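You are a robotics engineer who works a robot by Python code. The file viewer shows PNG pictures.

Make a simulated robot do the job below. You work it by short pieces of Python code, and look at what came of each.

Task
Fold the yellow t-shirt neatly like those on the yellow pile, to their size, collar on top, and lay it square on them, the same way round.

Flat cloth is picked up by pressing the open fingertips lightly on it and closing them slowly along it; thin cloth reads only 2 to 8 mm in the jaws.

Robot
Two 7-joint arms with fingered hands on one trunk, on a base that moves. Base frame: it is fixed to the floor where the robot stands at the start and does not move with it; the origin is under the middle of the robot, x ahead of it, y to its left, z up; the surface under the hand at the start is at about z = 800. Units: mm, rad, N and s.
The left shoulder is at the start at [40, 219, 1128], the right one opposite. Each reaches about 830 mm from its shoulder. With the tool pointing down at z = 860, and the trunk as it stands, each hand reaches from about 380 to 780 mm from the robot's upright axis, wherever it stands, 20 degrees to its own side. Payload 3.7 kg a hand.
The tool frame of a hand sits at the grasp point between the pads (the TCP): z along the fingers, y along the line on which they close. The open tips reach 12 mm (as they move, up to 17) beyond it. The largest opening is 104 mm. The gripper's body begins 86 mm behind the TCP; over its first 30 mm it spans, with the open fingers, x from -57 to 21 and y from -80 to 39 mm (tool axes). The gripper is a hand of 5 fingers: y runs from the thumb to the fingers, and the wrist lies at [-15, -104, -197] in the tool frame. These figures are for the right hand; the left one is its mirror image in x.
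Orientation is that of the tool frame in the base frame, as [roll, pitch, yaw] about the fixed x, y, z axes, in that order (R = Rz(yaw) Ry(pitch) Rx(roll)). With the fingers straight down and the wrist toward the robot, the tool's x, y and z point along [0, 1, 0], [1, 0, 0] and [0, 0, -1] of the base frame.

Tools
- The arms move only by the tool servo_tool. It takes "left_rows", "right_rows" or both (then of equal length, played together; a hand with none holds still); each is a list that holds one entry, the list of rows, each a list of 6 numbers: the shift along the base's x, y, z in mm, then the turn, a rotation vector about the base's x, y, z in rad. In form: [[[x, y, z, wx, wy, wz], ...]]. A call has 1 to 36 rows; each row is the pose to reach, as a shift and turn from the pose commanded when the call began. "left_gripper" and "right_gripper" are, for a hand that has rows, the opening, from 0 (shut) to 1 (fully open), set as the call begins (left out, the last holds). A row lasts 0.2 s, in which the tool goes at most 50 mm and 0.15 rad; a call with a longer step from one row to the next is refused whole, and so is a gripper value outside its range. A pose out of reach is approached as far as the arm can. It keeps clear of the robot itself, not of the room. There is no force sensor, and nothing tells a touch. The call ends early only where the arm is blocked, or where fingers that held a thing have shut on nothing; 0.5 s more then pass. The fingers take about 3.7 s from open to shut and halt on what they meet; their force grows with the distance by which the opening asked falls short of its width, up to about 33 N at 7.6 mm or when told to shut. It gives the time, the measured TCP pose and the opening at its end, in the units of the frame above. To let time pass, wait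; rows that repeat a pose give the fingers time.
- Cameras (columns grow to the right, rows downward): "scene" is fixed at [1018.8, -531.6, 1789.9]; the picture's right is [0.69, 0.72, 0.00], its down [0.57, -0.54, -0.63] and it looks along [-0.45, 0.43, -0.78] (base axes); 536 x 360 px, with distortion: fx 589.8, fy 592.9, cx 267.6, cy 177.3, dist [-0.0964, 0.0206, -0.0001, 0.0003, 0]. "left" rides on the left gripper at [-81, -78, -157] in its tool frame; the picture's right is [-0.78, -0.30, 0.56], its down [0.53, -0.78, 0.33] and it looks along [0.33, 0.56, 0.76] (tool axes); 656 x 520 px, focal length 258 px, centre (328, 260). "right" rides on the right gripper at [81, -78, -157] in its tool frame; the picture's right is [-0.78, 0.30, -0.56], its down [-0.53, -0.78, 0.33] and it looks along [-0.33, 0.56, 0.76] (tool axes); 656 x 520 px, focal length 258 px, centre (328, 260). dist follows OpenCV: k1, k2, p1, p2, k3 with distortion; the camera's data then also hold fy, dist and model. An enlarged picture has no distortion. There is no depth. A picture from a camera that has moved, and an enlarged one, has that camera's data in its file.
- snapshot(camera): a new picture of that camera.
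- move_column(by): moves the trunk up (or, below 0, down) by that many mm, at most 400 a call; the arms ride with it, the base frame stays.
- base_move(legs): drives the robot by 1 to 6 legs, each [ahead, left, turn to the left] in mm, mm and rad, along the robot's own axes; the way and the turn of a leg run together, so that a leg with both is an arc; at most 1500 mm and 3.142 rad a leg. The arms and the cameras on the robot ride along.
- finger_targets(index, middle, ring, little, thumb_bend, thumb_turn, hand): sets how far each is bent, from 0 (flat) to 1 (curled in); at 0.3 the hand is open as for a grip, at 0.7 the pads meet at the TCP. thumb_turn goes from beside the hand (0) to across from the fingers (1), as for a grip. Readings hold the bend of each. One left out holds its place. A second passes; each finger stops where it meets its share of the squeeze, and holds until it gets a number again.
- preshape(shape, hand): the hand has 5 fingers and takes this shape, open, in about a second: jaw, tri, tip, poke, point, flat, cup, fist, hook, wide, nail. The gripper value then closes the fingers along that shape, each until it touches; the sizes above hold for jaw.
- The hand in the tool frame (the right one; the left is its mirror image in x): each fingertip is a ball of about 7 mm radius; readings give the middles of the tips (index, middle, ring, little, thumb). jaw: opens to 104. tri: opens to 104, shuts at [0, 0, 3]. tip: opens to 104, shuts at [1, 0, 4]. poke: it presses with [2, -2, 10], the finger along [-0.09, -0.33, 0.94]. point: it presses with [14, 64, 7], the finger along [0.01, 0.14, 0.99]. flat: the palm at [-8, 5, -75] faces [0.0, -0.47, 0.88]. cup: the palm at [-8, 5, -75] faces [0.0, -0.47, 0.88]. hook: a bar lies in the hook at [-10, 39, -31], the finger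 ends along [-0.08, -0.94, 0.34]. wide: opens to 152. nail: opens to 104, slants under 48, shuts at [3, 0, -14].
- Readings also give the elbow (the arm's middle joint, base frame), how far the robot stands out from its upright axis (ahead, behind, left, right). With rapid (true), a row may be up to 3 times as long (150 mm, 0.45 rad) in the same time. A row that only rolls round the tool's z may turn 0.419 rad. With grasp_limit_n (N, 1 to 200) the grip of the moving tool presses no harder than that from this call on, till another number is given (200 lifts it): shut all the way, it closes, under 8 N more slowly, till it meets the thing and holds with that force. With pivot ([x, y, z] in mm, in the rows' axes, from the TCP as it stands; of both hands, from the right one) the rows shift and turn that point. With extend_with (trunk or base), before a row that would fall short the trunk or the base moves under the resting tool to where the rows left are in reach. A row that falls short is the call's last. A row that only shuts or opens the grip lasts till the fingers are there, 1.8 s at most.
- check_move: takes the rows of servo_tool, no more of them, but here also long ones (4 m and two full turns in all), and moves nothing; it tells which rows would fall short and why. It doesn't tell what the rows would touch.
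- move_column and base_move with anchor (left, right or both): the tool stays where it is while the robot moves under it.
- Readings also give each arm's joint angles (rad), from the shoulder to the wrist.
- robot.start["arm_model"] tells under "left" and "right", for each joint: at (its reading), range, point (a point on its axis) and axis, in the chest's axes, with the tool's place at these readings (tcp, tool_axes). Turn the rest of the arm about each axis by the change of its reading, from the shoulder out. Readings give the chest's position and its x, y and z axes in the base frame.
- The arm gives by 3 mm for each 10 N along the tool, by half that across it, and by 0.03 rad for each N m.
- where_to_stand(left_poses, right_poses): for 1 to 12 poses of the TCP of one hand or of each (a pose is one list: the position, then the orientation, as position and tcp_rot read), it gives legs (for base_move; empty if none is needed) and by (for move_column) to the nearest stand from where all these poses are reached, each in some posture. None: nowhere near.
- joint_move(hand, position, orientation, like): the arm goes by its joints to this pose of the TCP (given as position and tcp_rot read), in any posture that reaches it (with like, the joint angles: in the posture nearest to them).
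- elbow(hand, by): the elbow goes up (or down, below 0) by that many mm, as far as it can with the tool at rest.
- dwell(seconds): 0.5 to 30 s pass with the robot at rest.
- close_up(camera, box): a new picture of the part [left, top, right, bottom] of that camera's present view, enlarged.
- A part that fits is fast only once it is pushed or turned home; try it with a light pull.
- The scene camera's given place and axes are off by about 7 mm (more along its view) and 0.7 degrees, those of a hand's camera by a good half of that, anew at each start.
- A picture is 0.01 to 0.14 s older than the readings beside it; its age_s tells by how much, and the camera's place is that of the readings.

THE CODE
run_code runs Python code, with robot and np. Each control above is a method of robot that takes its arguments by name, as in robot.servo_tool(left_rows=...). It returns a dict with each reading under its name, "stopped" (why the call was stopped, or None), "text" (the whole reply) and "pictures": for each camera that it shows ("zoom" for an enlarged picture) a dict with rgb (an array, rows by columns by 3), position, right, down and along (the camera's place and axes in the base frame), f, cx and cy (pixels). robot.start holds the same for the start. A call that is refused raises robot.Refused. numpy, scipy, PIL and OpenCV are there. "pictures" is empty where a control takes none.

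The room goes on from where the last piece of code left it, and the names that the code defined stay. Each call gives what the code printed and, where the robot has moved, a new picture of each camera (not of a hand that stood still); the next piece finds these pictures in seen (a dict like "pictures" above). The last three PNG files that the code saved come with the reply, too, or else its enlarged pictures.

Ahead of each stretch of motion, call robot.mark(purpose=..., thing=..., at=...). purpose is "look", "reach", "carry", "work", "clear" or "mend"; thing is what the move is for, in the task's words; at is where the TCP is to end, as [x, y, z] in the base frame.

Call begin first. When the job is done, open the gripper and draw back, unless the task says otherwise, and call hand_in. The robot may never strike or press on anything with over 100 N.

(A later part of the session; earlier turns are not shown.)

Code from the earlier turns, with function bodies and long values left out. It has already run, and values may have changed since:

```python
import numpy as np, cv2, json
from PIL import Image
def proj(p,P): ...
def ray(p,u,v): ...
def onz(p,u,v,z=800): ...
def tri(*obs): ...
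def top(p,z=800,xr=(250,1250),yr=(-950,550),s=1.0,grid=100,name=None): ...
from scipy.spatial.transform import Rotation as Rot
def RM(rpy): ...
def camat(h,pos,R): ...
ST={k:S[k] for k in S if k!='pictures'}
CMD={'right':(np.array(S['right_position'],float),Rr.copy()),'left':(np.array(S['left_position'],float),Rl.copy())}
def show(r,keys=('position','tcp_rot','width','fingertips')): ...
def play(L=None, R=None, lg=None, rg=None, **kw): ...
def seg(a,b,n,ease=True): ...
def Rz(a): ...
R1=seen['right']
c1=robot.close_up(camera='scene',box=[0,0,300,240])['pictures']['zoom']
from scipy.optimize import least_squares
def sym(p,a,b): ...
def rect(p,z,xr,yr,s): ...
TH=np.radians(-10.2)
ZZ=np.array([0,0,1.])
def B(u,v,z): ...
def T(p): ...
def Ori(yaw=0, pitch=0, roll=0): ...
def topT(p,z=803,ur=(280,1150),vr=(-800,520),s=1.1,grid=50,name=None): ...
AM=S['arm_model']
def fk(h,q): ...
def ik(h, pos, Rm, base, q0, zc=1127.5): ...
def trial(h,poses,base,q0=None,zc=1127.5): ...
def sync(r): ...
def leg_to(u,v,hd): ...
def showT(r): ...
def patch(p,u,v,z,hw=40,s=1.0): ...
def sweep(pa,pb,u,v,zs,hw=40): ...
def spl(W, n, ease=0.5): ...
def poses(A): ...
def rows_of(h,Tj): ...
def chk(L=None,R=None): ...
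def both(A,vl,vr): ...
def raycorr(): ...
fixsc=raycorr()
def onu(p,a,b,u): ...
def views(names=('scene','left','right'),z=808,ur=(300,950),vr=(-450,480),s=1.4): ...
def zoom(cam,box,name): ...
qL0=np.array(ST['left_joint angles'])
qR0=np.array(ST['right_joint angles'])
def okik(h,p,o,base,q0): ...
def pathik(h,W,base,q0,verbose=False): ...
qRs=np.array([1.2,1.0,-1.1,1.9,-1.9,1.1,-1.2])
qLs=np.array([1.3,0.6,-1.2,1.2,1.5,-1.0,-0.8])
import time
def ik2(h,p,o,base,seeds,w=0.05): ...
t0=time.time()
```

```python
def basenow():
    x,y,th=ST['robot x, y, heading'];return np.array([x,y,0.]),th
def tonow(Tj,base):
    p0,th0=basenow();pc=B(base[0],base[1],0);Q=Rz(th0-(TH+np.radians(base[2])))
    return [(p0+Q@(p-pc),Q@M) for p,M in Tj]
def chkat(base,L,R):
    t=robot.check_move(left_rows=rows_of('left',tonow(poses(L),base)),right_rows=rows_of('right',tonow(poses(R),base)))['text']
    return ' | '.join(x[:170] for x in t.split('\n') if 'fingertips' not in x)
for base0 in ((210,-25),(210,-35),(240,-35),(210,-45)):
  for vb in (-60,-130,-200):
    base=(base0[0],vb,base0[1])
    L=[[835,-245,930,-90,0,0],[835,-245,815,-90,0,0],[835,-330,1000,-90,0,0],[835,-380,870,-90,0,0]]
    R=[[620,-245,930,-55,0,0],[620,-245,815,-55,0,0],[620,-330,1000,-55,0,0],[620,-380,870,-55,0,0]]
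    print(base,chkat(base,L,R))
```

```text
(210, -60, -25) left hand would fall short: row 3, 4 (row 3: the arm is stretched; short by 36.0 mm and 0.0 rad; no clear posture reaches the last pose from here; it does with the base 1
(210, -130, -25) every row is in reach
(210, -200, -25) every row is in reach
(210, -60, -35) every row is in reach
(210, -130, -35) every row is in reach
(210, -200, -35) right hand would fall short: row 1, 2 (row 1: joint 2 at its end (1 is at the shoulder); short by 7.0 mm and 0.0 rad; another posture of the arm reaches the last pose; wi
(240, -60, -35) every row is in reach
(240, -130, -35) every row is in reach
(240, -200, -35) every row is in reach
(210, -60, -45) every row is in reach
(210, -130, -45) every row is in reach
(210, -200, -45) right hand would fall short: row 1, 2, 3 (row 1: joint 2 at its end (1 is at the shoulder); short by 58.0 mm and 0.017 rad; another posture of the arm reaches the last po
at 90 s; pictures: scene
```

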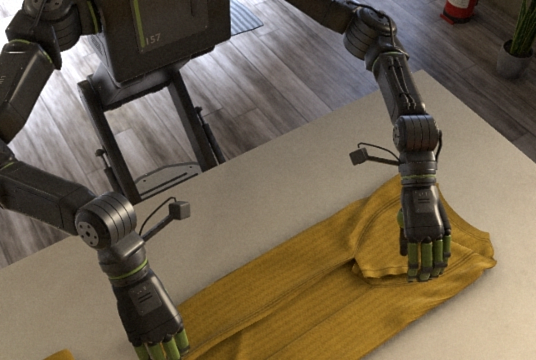

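```python
import re
def firstbad(base,L,R):
    t=robot.check_move(left_rows=rows_of('left',tonow(poses(L),base)),right_rows=rows_of('right',tonow(poses(R),base)))['text']
    o={}
    for x in t.split('\n'):
        m=re.match(r'(left|right) hand would fall short: row ([\d, to]+) \(row \d+: ([^;]*)',x)
        if m:o[m.group(1)]=(m.group(2),m.group(3)[:22])
        elif 'fingertips' not in x and 'every row' not in x:o['?']=x[:150]
    return o
for ub,hd in ((220,-20),(220,-30),(250,-20),(250,-30)):
  for yl,yr in ((-90,-60),(-70,-35)):
    base=(ub,0,hd)
    up=[-150,-100,-50,0,50,100,150];dn=[-150,-200,-250,-300,-350,-400,-450]
    a=firstbad(base,[[835,-150,930,yl,0,0]]+[[835,v,815,yl,0,0] for v in up],[[615,-150,930,yr,0,0]]+[[615,v,815,yr,0,0] for v in up])
    b=firstbad(base,[[835,-150,930,yl,0,0]]+[[835,v,870,yl,0,0] for v in dn],[[615,-150,930,yr,0,0]]+[[615,v,870,yr,0,0] for v in dn])
    f=lambda o,vs:{k:(vs[int(re.match(r'\d+',x[0]).group())-2],x[1]) if k!='?' else x for k,x in o.items()}
    print(base,(yl,yr),f(a,up),f(b,dn))
```

```text
(220, 0, -20) (-90, -60) {'right': (50, 'the arm would meet the')} {'left': (-250, 'the arm is stretched')}
(220, 0, -20) (-70, -35) {'right': (100, 'joint 2 at its end (1 ')} {'left': (-300, 'the arm is stretched')}
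(220, 0, -30) (-90, -60) {'right': (0, 'the arm would meet the')} {'left': (-350, 'the arm is stretched')}
(220, 0, -30) (-70, -35) {'right': (50, 'the arm would meet the')} {'left': (-350, 'the arm is stretched')}
(250, 0, -20) (-90, -60) {'right': (50, 'joint 2, 6 at its end ')} {'left': (-300, 'the arm is stretched')}
(250, 0, -20) (-70, -35) {'right': (100, 'the arm would meet the')} {'left': (-350, 'the arm is stretched')}
(250, 0, -30) (-90, -60) {'right': (0, 'the arm would meet the')} {'left': (-350, 'joint 4 at its end (1 ')}
(250, 0, -30) (-70, -35) {'right': (50, 'the arm would meet the')} {'left': (-400, 'the arm is stretched')}
at 90 s; pictures: scene
```

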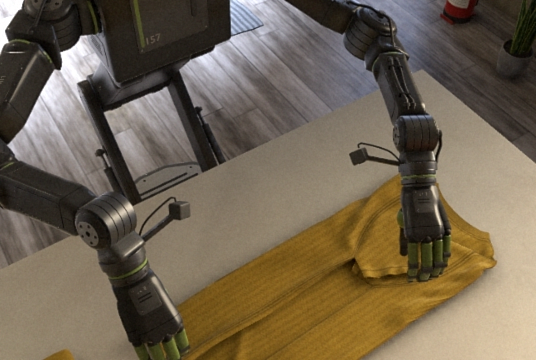

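```python
q1=fixsc(c1)
def ony(p,a,b,y):
    d=ray(p,a/2,b/2);return (p['position']+d*(y-p['position'][1])/d[1]).round()
for px in ((312,262),(280,290),(243,335),(318,235),(320,250)):
    print(px,[ony(q1,*px,y) for y in (-100,-120,-140)])
print('left side',[ony(q1,492,152,y) for y in (100,120,140)],[ony(q1,445,208,y) for y in (100,120,140)])
print(sym(q1,(312,262),(492,152)),sym(q1,(243,335),(440,215)))
zoom('scene',[40,0,280,220],'a.png')
```

```text
(312, 262) [array([  -9., -100.,  852.]), array([  39., -120.,  895.]), array([  88., -140.,  939.])]
(280, 290) [array([ -92., -100.,  766.]), array([ -40., -120.,  814.]), array([  12., -140.,  861.])]
(243, 335) [array([-218., -100.,  624.]), array([-160., -120.,  678.]), array([-102., -140.,  733.])]
(318, 235) [array([  17., -100.,  896.]), array([  64., -120.,  938.]), array([ 111., -140.,  979.])]
(320, 250) [array([  13., -100.,  878.]), array([  60., -120.,  921.]), array([ 107., -140.,  963.])]
left side [array([-44., 100., 833.]), array([-78., 120., 802.]), array([-112.,  140.,  772.])] [array([-147.,  100.,  708.]), array([-185.,  120.,  673.]), array([-222.,  140.,  639.])]
(array([-29.,  93., 840.]), np.float64(2.7)) (array([-182.,  113.,  664.]), np.float64(2.4))
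at 90 s; pictures: a.png
```

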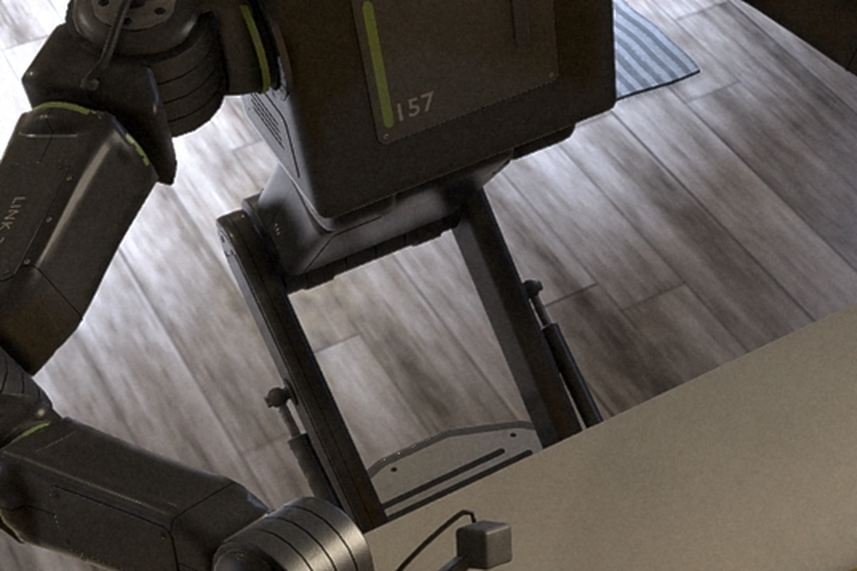

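```python
BASE1=(225,-180,-28)
def hermite(h,goal,n,lift=0):
    o=seg(CMD[h],goal,n)
    return [(p+ZZ*lift*np.sin(np.pi*(i+1)/n),M) for i,(p,M) in enumerate(o)]
gL=tonow(poses([[832,-238,925,-85,1.2,0]]),BASE1)[0];gR=tonow(poses([[626,-240,925,-65,1.2,0]]),BASE1)[0]
print(T(gL[0]),T(gR[0]))
L=hermite('left',gL,14,20);R=hermite('right',gR,14,10)
# the left hand makes room first
L=hermite('left',gL,11,20);L=L+[L[-1]]*3
extL=tonow(poses([[832,-238,813,-85,1.2,0],[832,-330,1000,-85,5,0],[840,-440,870,-85,0,0]]),BASE1)
extR=tonow(poses([[626,-240,813,-65,1.2,0],[626,-330,1000,-65,5,0],[620,-440,870,-65,0,0]]),BASE1)
if chk(L+extL,R+extR):
    robot.mark(purpose='reach',thing='yellow t-shirt',at=B(832,-238,925).tolist())
    r=play(L=L,R=R,lg=0.45,rg=0.45);showT(r)
    print(leg_to(*BASE1))
```

```text
[627.14356903 284.67065721 925.        ] [446.89142719 184.92515425 925.        ]
every row is in reach
left fingertips at the last pose, as now bent (base frame): [[747.0, -52.0, 866.0], [762.0, -46.0, 866.0], [778.0, -39.0, 870.0], [791.0, -35.0, 882.0], [726.0, 11.0, 867.0]]
right fingertips at the last pose, as now bent (base frame): [[552.0, -104.0, 865.0], [539.0, -115.0, 865.0], [527.0, -128.0, 869.0], [518.0, -139.0, 881.0], [512.0, -70.0, 866.0]]
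t 93.4 stopped None base [65.7 47. ] 0.4
left [627.7 285.5 924.7] cmd [627.1 284.7 925. ] w 47.1 tips [[-5.6, 29.7, 4.5], [11.2, 31.1, 3.9], [27.8, 31.2, -0.1], [41.7, 33.9, -11.3], [-0.3, -30.9, 2.6]]
right [447.3 186.5 924.9] cmd [446.9 184.9 925. ] w 44.6 tips [[5.9, 31.2, 3.1], [-12.1, 29.9, 4.3], [-27.7, 29.6, 0.0], [-43.0, 33.2, -11.6], [0.0, -30.7, 3.3]]
[210.975182116226, -184.32045761637565, -0.4957157742618339]
at 93 s; pictures: scene, right, left
```

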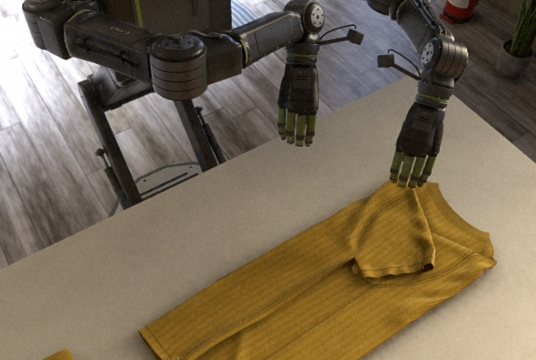

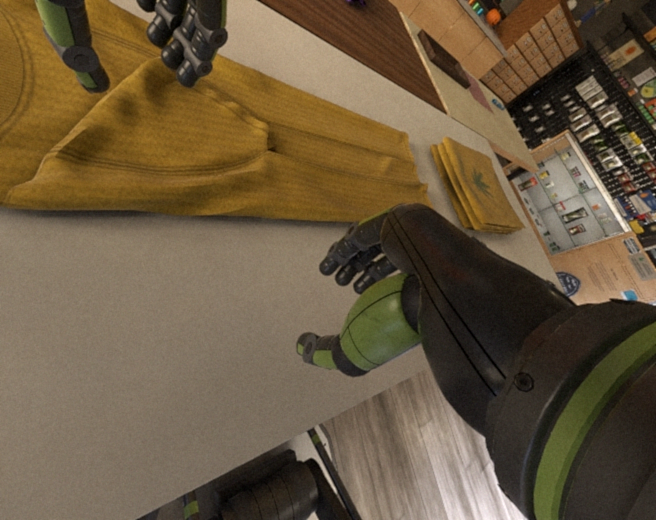

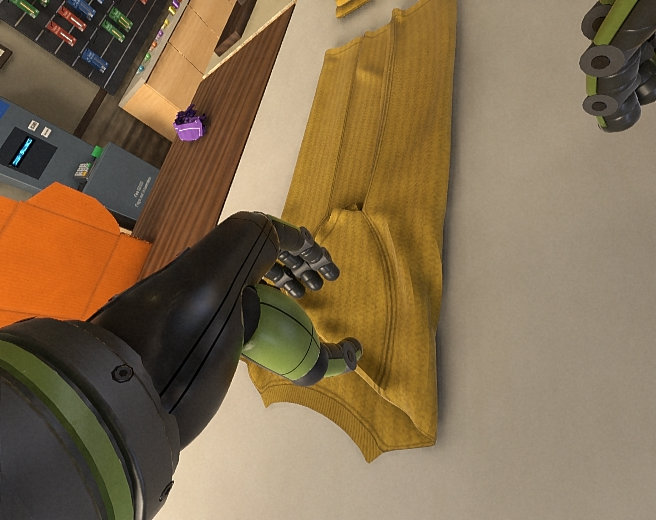

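```python
V16=dict(scene=fixsc(seen['scene']),left=seen['left'],right=seen['right'])
topT(V16['left'],z=808,ur=(500,950),vr=(-450,480),s=1.4,name='a.png')
r=robot.base_move(legs=[leg_to(*BASE1)]);sync(r);showT(r)
V17=views(('left','right'),z=808,ur=(500,950),vr=(-800,0),s=1.6)
```

```text
t 95.8 stopped None base [ 215.5 -181.1] -28.8
left [ 825.8 -246.7  924.2] cmd [ 825.8 -246.7  924.2] w 47.1 tips [[-5.6, 29.7, 4.5], [11.2, 31.1, 3.9], [27.8, 31.2, -0.1], [41.6, 32.9, -11.4], [-0.3, -30.9, 2.6]]
right [ 620.3 -246.4  923.9] cmd [ 620.3 -246.4  923.9] w 44.6 tips [[5.9, 31.2, 3.1], [-12.1, 29.9, 4.3], [-27.7, 29.6, 0.0], [-43.0, 33.2, -11.6], [0.0, -30.7, 3.3]]
at 96 s; pictures: scene, right, left, a.png, v_left.png, v_right.png
```

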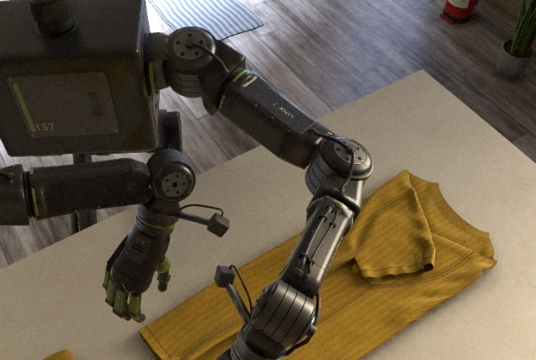

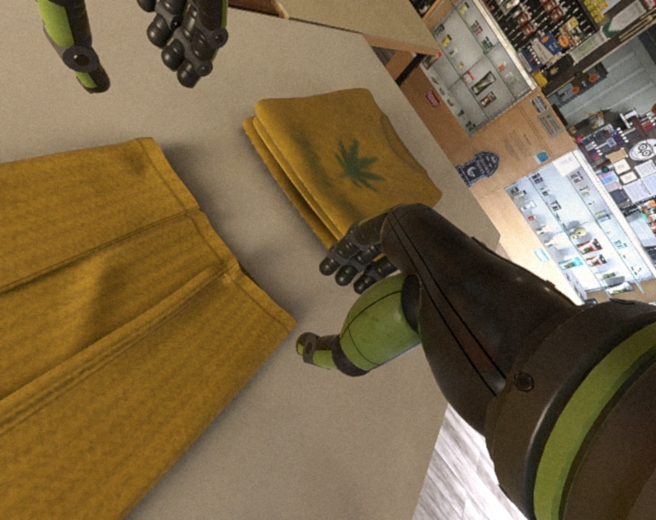

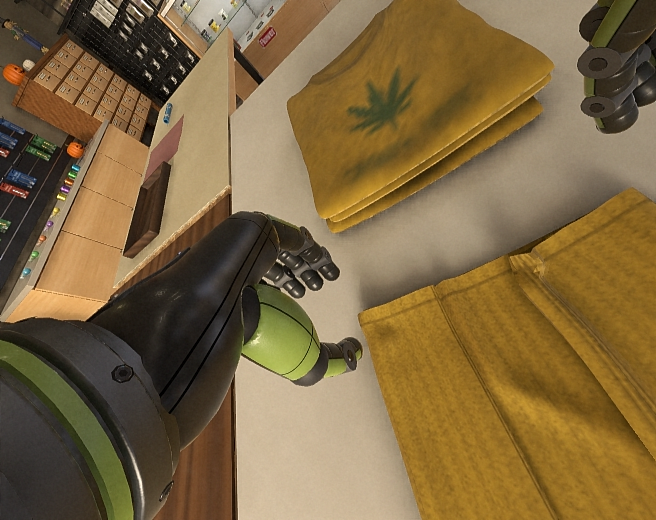

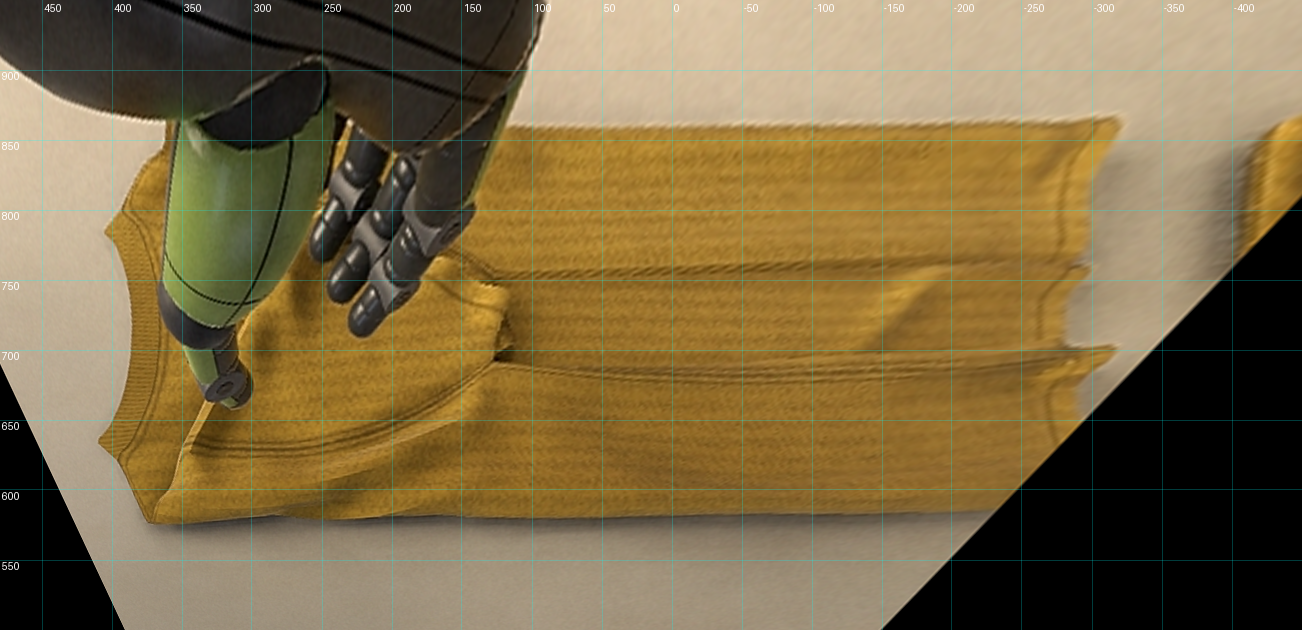

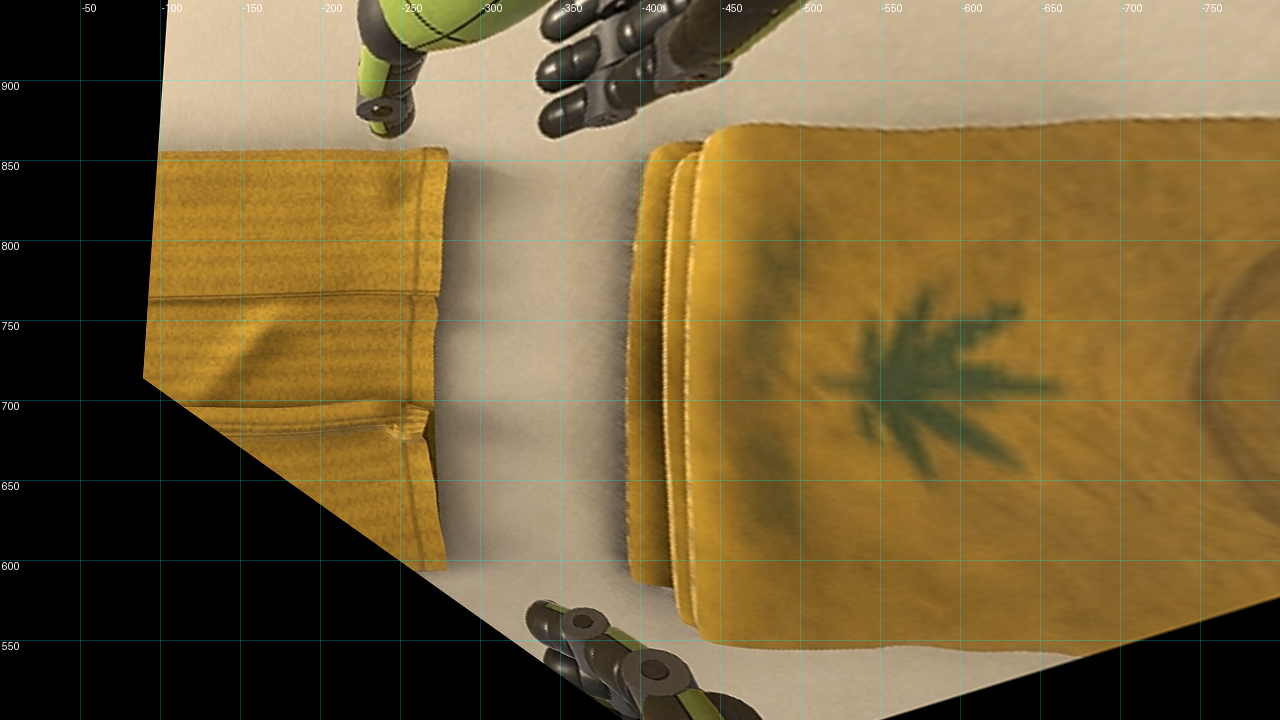

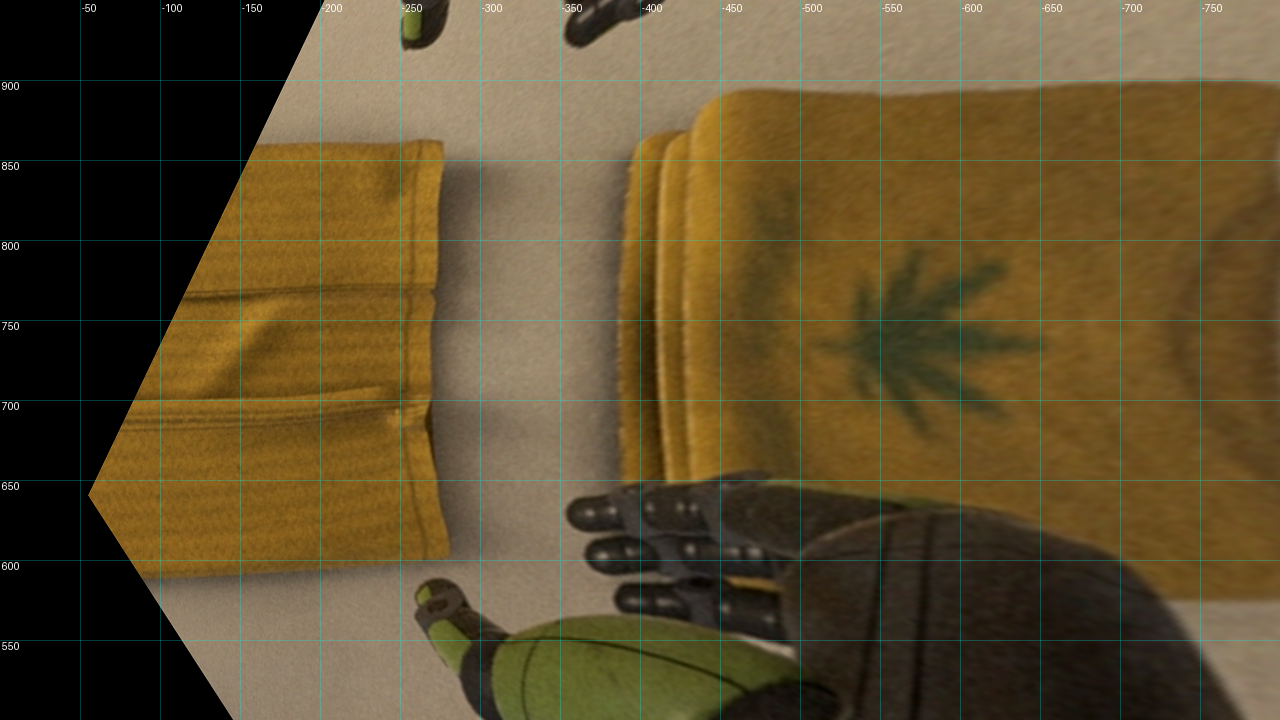

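```python
for nm,(u,v,hw) in dict(leaf=(720,-520,55),collar=(722,-670,45),nearcorner=(610,-700,35)).items():
    print(nm,'R',sweep(R1,V17['right'],u,v,[835,840,845,850,855],hw))
    print(nm,'L',sweep(R1,V17['left'],u,v,[835,840,845,850,855],hw))
ims=[topT(p,z=847,ur=(540,900),vr=(-780,-350),s=1.35) for p in (V17['left'],V17['right'],R1)]
W=Image.new('RGB',(sum(i.width for i in ims),ims[0].height));x=0
for i in ims:W.paste(i,(x,0));x+=i.width
W.save('c.png')
robot.mark(purpose='reach',thing='yellow t-shirt',at=B(830,-241,813).tolist())
L=seg(CMD['left'],(B(830,-241,826),Ori(-85,1.2)),4)+poses([[830,-241,z,-85,1.2,0] for z in (818,813)])
R=seg(CMD['right'],(B(628,-243,824),Ori(-65,1.2)),4)+poses([[628,-243,z,-65,1.2,0] for z in (816,811)])
if chk(L,R):
    r=play(L=L,R=R);showT(r)
    zoom('left',[260,200,460,400],'a.png');zoom('right',[200,200,410,410],'b.png')
```

```text
leaf R [(835.0, -1.5, -8.0, 0.69), (840.0, -0.3, -8.0, 0.89), (845.0, 0.1, -5.7, 0.96), (850.0, 1.1, 1.6, 0.96), (855.0, 1.9, 8.0, 0.96)]
leaf L [(835.0, -8.0, -8.0, 0.44), (840.0, -8.0, -8.0, 0.58), (845.0, -8.0, -8.0, 0.79), (850.0, -8.0, -7.4, 0.94), (855.0, -6.6, -1.2, 0.95)]
collar R [(835.0, 8.0, -8.0, 0.6), (840.0, 2.3, -5.7, 0.64), (845.0, 4.5, 5.8, 0.6), (850.0, -0.5, 8.0, 0.21), (855.0, -0.1, 8.0, -0.02)]
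collar L [(835.0, 8.0, -8.0, 0.21), (840.0, 5.9, -8.0, 0.4), (845.0, -8.0, -8.0, 0.63), (850.0, -8.0, -8.0, 0.72), (855.0, -6.5, 3.2, 0.66)]
nearcorner R [(835.0, -2.1, -8.0, 0.65), (840.0, -0.3, -0.1, 0.63), (845.0, 2.4, 7.1, 0.63), (850.0, 2.5, 8.0, 0.62), (855.0, 4.4, 8.0, 0.52)]
nearcorner L [(835.0, 8.0, 8.0, -0.22), (840.0, -8.0, -8.0, -0.16), (845.0, -8.0, -8.0, -0.16), (850.0, 4.5, -7.0, -0.12), (855.0, 8.0, 2.2, -0.11)]
every row is in reach
left fingertips at the last pose, as now bent (base frame): [[765.0, -413.0, 810.0], [782.0, -415.0, 810.0], [799.0, -417.0, 814.0], [813.0, -420.0, 826.0], [777.0, -352.0, 810.0]]
right fingertips at the last pose, as now bent (base frame): [[588.0, -379.0, 808.0], [571.0, -382.0, 808.0], [554.0, -387.0, 812.0], [541.0, -393.0, 824.0], [566.0, -321.0, 808.0]]
t 97.5 stopped None base [ 215.5 -181.1] -28.8
left [ 829.6 -240.   816.8] cmd [ 830. -241.  813.] w 47.4 tips [[-5.6, 29.7, 4.5], [10.7, 30.1, 3.1], [27.8, 31.2, -0.1], [41.6, 32.9, -11.4], [-0.3, -30.9, 2.6]]
right [ 626.9 -241.6  813.9] cmd [ 628. -243.  811.] w 45.3 tips [[5.9, 31.2, 3.1], [-12.1, 29.9, 4.3], [-27.7, 29.6, 0.0], [-43.0, 33.2, -11.6], [0.0, -30.7, 3.3]]
at 97 s; pictures: scene, right, left, c.png, a.png, b.png
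```

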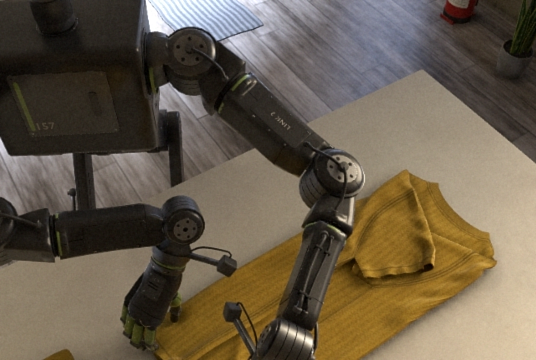

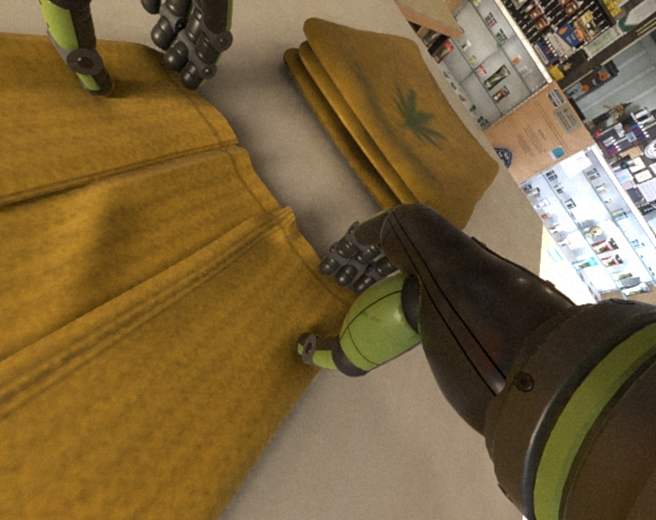

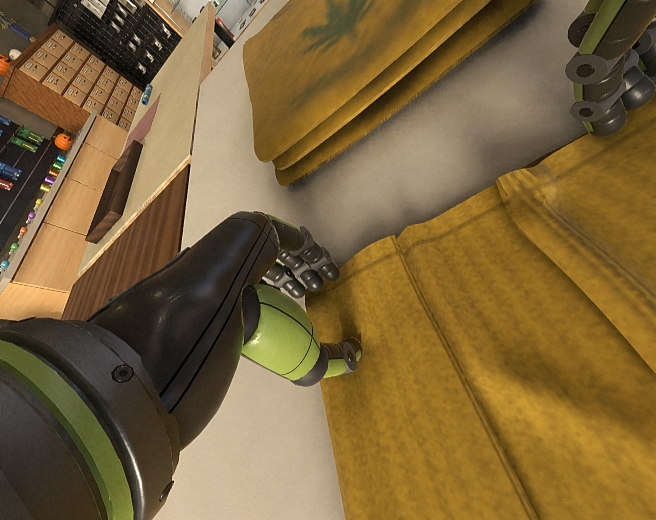

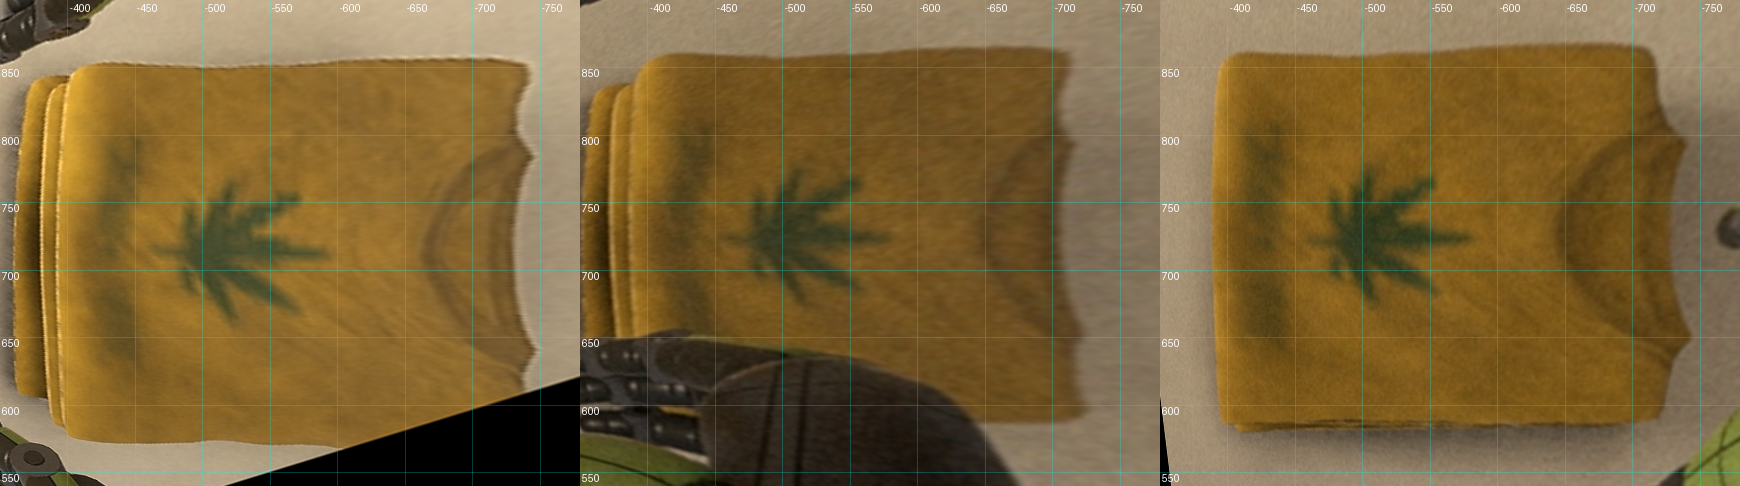

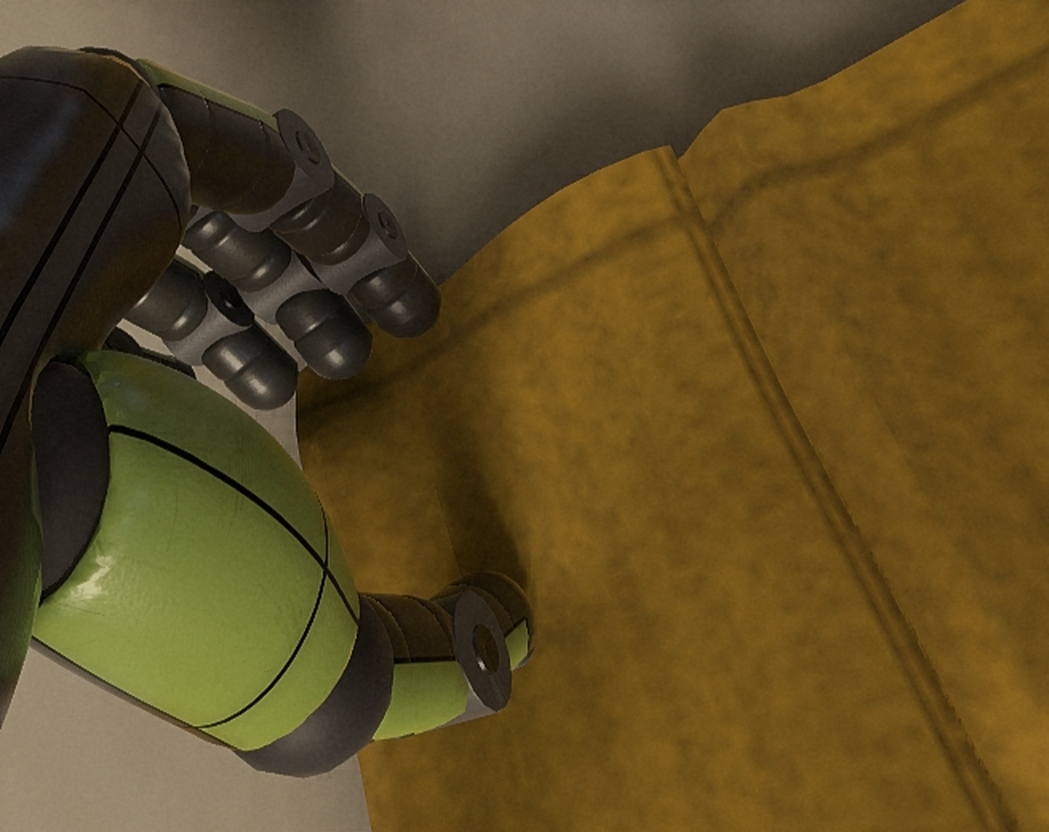

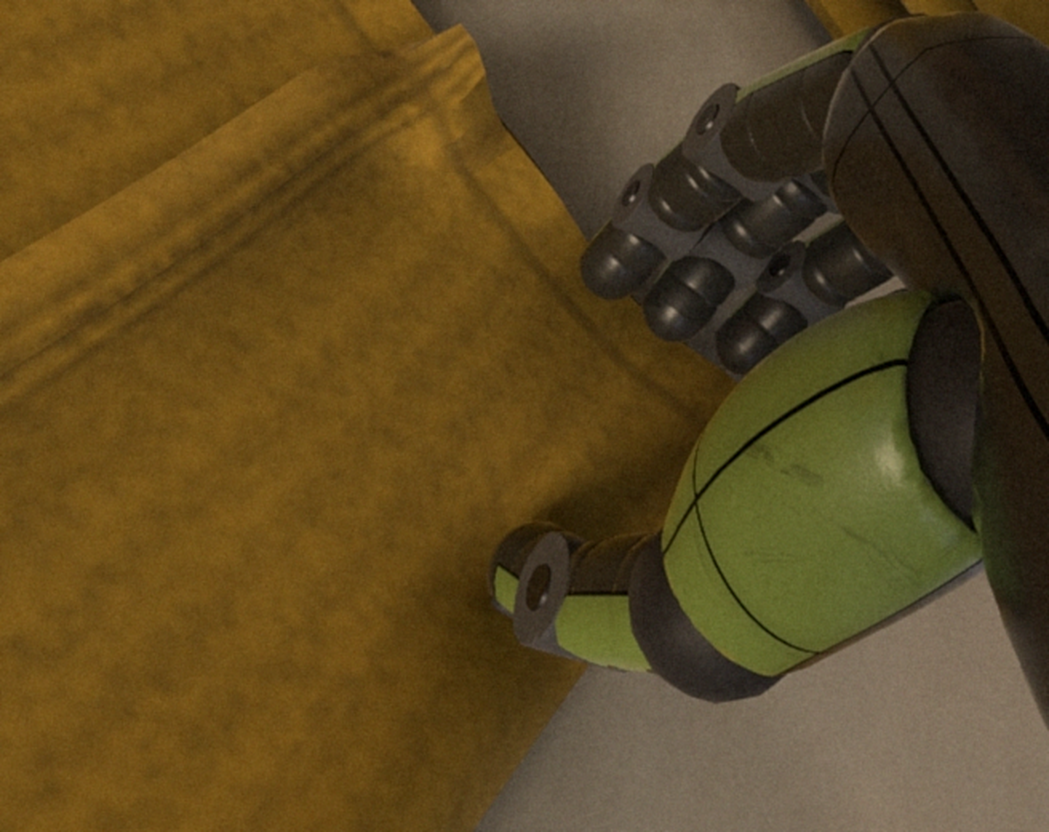

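```python
robot.mark(purpose='carry',thing='yellow t-shirt',at=B(830,-285,900).tolist())
L=poses([[830,-241,814,-85,1.2,0]]*8);R=poses([[628,-243,811.3,-65,1.2,0]]*8)
r=play(L=L,R=R,lg=0,rg=0);showT(r)
pr=[(0,7),(-2,17),(-8,33),(-18,52),(-30,71),(-42,86)]
L=poses([[831,-241+a,814+b_,-85,1.2,0] for a,b_ in pr]);R=poses([[627,-243+a,812+b_,-65,1.2,0] for a,b_ in pr])
r=play(L=L,R=R);showT(r)
zoom('left',[260,200,460,400],'a.png');zoom('right',[200,200,410,410],'b.png');zoom('scene',[100,200,330,360],'c.png')
```

```text
t 99.6 stopped None base [ 215.5 -181.2] -28.8
left [ 829.6 -240.9  818. ] cmd [ 830. -241.  814.] w 0.0 tips [[-6.0, 9.0, 4.2], [10.9, 7.0, 4.8], [28.4, -0.1, -0.5], [43.3, 2.9, -11.5], [-0.4, -14.8, 5.1]]
right [ 627.4 -242.   814.6] cmd [ 628.  -243.   811.3] w 0.0 tips [[6.1, 3.8, 4.5], [-10.7, 3.7, 4.8], [-28.3, 4.9, 0.3], [-42.2, 2.3, -11.5], [1.0, -16.8, 4.0]]
t 102.1 stopped None base [ 215.5 -181.1] -28.8
left [ 829.7 -282.8  900.5] cmd [ 831. -283.  900.] w 0.0 tips [[-5.5, 5.3, 4.6], [11.8, 3.9, 4.0], [27.4, -0.5, 0.8], [42.6, 0.8, -12.6], [0.8, -11.9, 2.8]]
right [ 626.  -285.4  897.4] cmd [ 627. -285.  898.] w 0.0 tips [[6.6, 3.4, 3.6], [-8.4, 3.5, 3.9], [-28.3, -0.3, 0.1], [-42.2, 2.3, -11.5], [2.5, -12.9, 2.9]]
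at 102 s; pictures: scene, right, left, a.png, b.png, c.png
```

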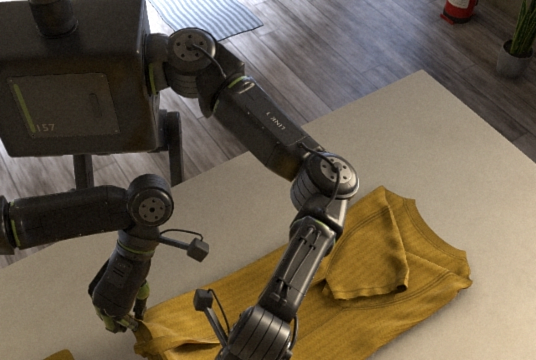

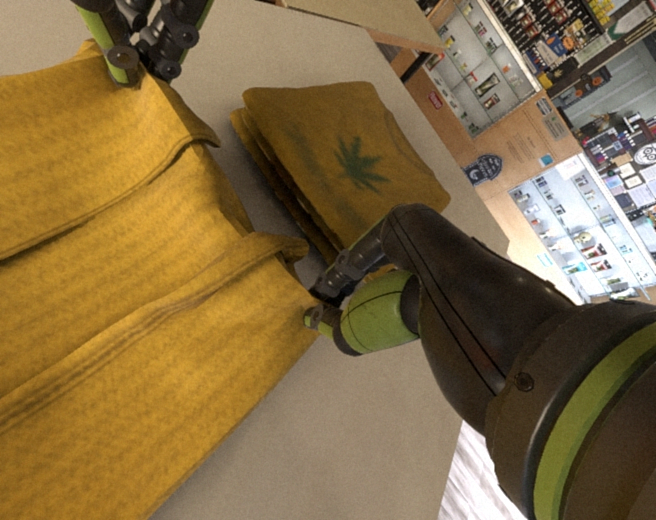

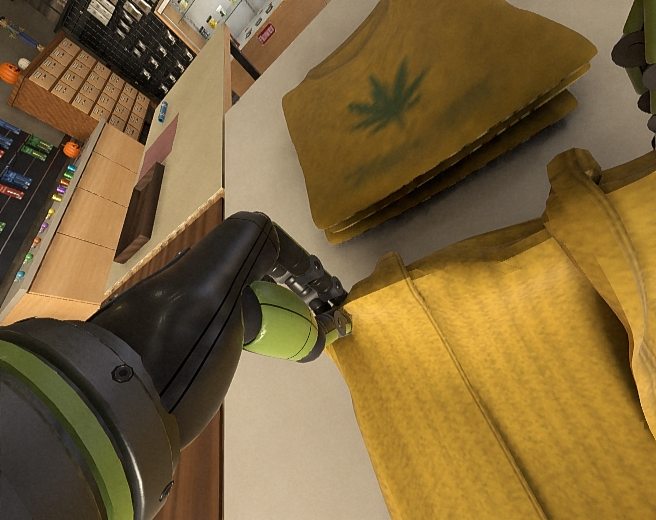

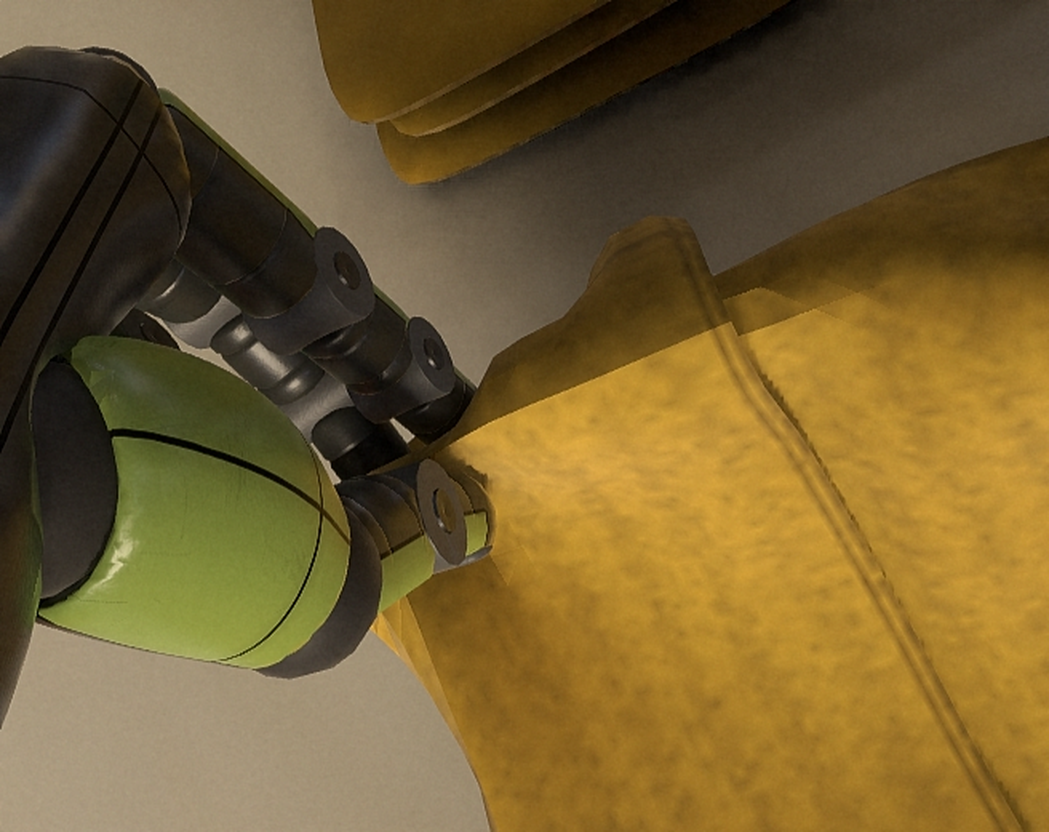

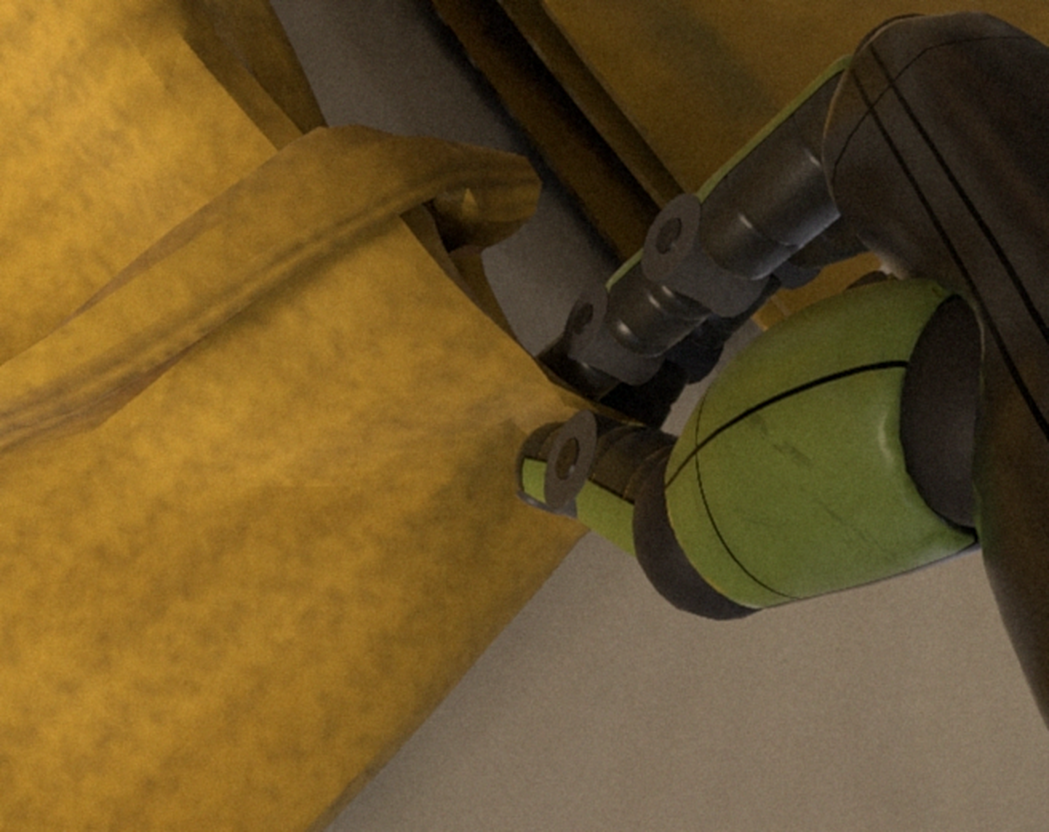

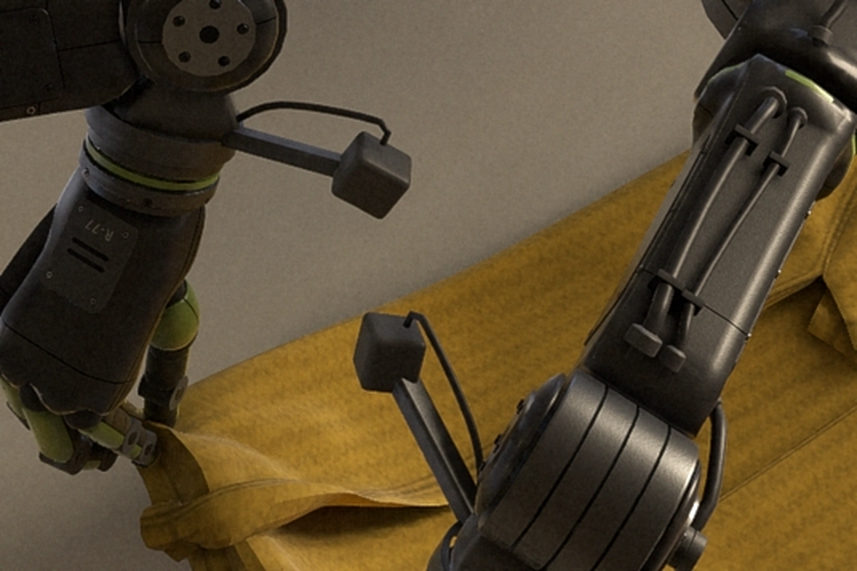

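```python
A=spl([[0,-284,899],[0,-318,985],[0,-345,1065]],6)
L=poses([[831-3*(i+1)/6,a[1],a[2]+1,-85,1.2+8*(i+1)/6,0] for i,a in enumerate(A)]);R=poses([[626-4*(i+1)/6,a[1]-2,a[2]-1,-65,1.2+8*(i+1)/6,0] for i,a in enumerate(A)])
extL=poses([[828,-420,990,-85,5,0],[828,-465,868,-85,0,0]]);extR=poses([[622,-420,990,-65,5,0],[622,-465,868,-65,0,0]])
if chk(L+extL,R+extR):
    robot.mark(purpose='carry',thing='yellow t-shirt',at=B(828,-535,1066).tolist())
    r=play(L=L,R=R);showT(r)
    if r['stopped'] is None:
        r=robot.base_move(legs=[leg_to(216,-371,-28.8)]);sync(r);showT(r)
```

```text
every row is in reach
left fingertips at the last pose, as now bent (base frame): [[726.0, -608.0, 864.0], [744.0, -608.0, 864.0], [760.0, -606.0, 868.0], [774.0, -608.0, 881.0], [733.0, -591.0, 866.0]]
right fingertips at the last pose, as now bent (base frame): [[536.0, -569.0, 864.0], [522.0, -574.0, 864.0], [502.0, -575.0, 868.0], [488.0, -581.0, 880.0], [527.0, -555.0, 865.0]]
t 104.5 stopped None base [ 215.5 -181.1] -28.8
left [ 827.3 -345.  1066.9] cmd [ 828. -345. 1066.] w 0.0 tips [[-5.5, 5.3, 4.6], [11.8, 3.9, 4.0], [27.4, -0.5, 0.8], [42.6, 0.8, -12.6], [0.8, -11.9, 2.8]]
right [ 620.8 -347.4 1063.9] cmd [ 622. -347. 1064.] w 0.0 tips [[6.6, 3.4, 3.6], [-8.4, 3.5, 3.9], [-28.3, -0.3, 0.1], [-42.2, 2.3, -11.5], [1.8, -12.0, 3.1]]
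t 106.8 stopped None base [ 212.8 -373.6] -28.4
left [ 824.1 -540.5 1066.3] cmd [ 824.1 -540.5 1066.3] w 0.0 tips [[-5.5, 5.3, 4.6], [11.8, 3.9, 4.0], [27.4, -0.5, 0.8], [42.6, 0.8, -12.6], [0.8, -11.9, 2.8]]
right [ 618.3 -544.7 1063.2] cmd [ 618.3 -544.7 1063.2] w 0.0 tips [[6.6, 3.4, 3.6], [-8.4, 3.5, 3.9], [-28.3, -0.3, 0.1], [-42.2, 2.3, -11.5], [1.8, -12.0, 3.1]]
at 107 s; pictures: scene, right, left
```

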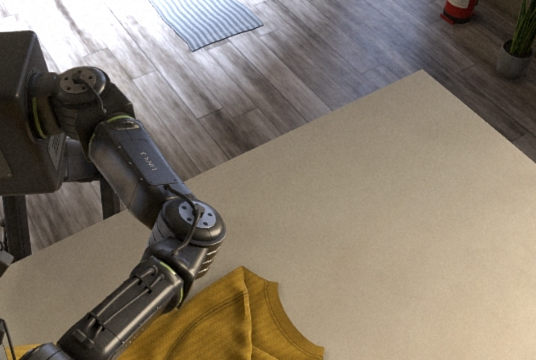

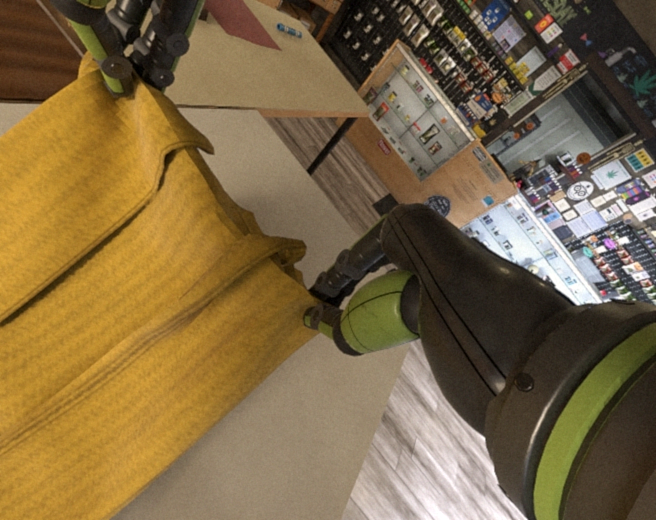

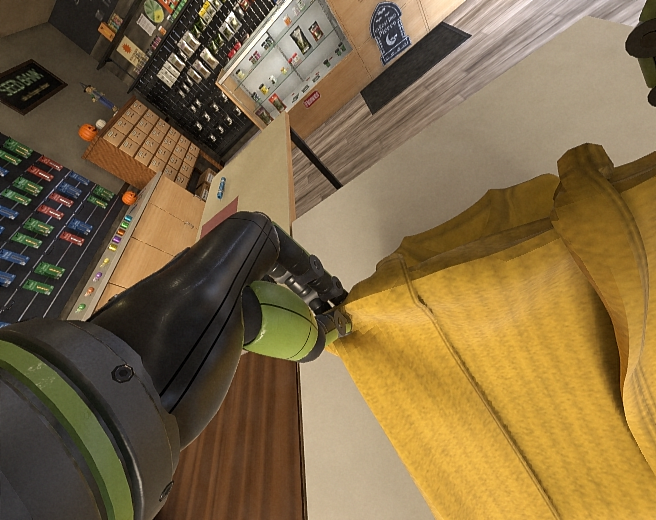

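```python
q=fixsc(seen['scene'])
print('collar tips',T(onz(q,278,283,805)).round(),T(onz(q,324,347,805)).round(),'near corner',T(onz(q,243,267,808)).round())
A=spl([[0,-542,1065],[0,-600,1003],[0,-636,935],[0,-648,888]],9)
n=len(A)
L=poses([[824+3*(i+1)/n,a[1]+1,a[2]+1,-85,9.2-8*(i+1)/n,0] for i,a in enumerate(A)]);R=poses([[618+3*(i+1)/n,a[1]-2,a[2]-1,-65,9.2-8*(i+1)/n,0] for i,a in enumerate(A)])
if chk(L,R):
    robot.mark(purpose='carry',thing='yellow t-shirt',at=B(827,-647,889).tolist())
    r=play(L=L,R=R);showT(r)
    V18=views(('left','right'),z=848,ur=(520,930),vr=(-820,-330),s=2)
    q=fixsc(robot.snapshot(camera='scene')['pictures']['scene']);topT(q,z=806,ur=(450,900),vr=(-500,150),s=1.6,name='a.png')
```

```text
collar tips [649. -14. 805.] [797. -18. 805.] near corner [586. -51. 808.]
every row is in reach
left fingertips at the last pose, as now bent (base frame): [[693.0, -786.0, 884.0], [711.0, -787.0, 884.0], [728.0, -784.0, 888.0], [742.0, -786.0, 901.0], [701.0, -770.0, 886.0]]
right fingertips at the last pose, as now bent (base frame): [[504.0, -749.0, 884.0], [490.0, -754.0, 884.0], [469.0, -755.0, 888.0], [456.0, -760.0, 900.0], [495.0, -736.0, 884.0]]
t 110.5 stopped None base [ 212.7 -373.6] -28.4
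left [ 827.3 -646.   889.1] cmd [ 827. -647.  889.] w 0.0 tips [[-5.5, 5.3, 4.6], [11.8, 3.9, 4.0], [27.4, -0.5, 0.8], [42.6, 0.8, -12.6], [0.8, -11.9, 2.8]]
right [ 620.9 -648.3  888.1] cmd [ 621. -650.  887.] w 0.0 tips [[6.6, 3.4, 3.6], [-8.4, 3.5, 3.9], [-28.3, -0.3, 0.1], [-42.2, 2.3, -11.5], [1.8, -12.0, 3.1]]
at 111 s; pictures: scene, right, left, v_left.png, v_right.png, a.png
```

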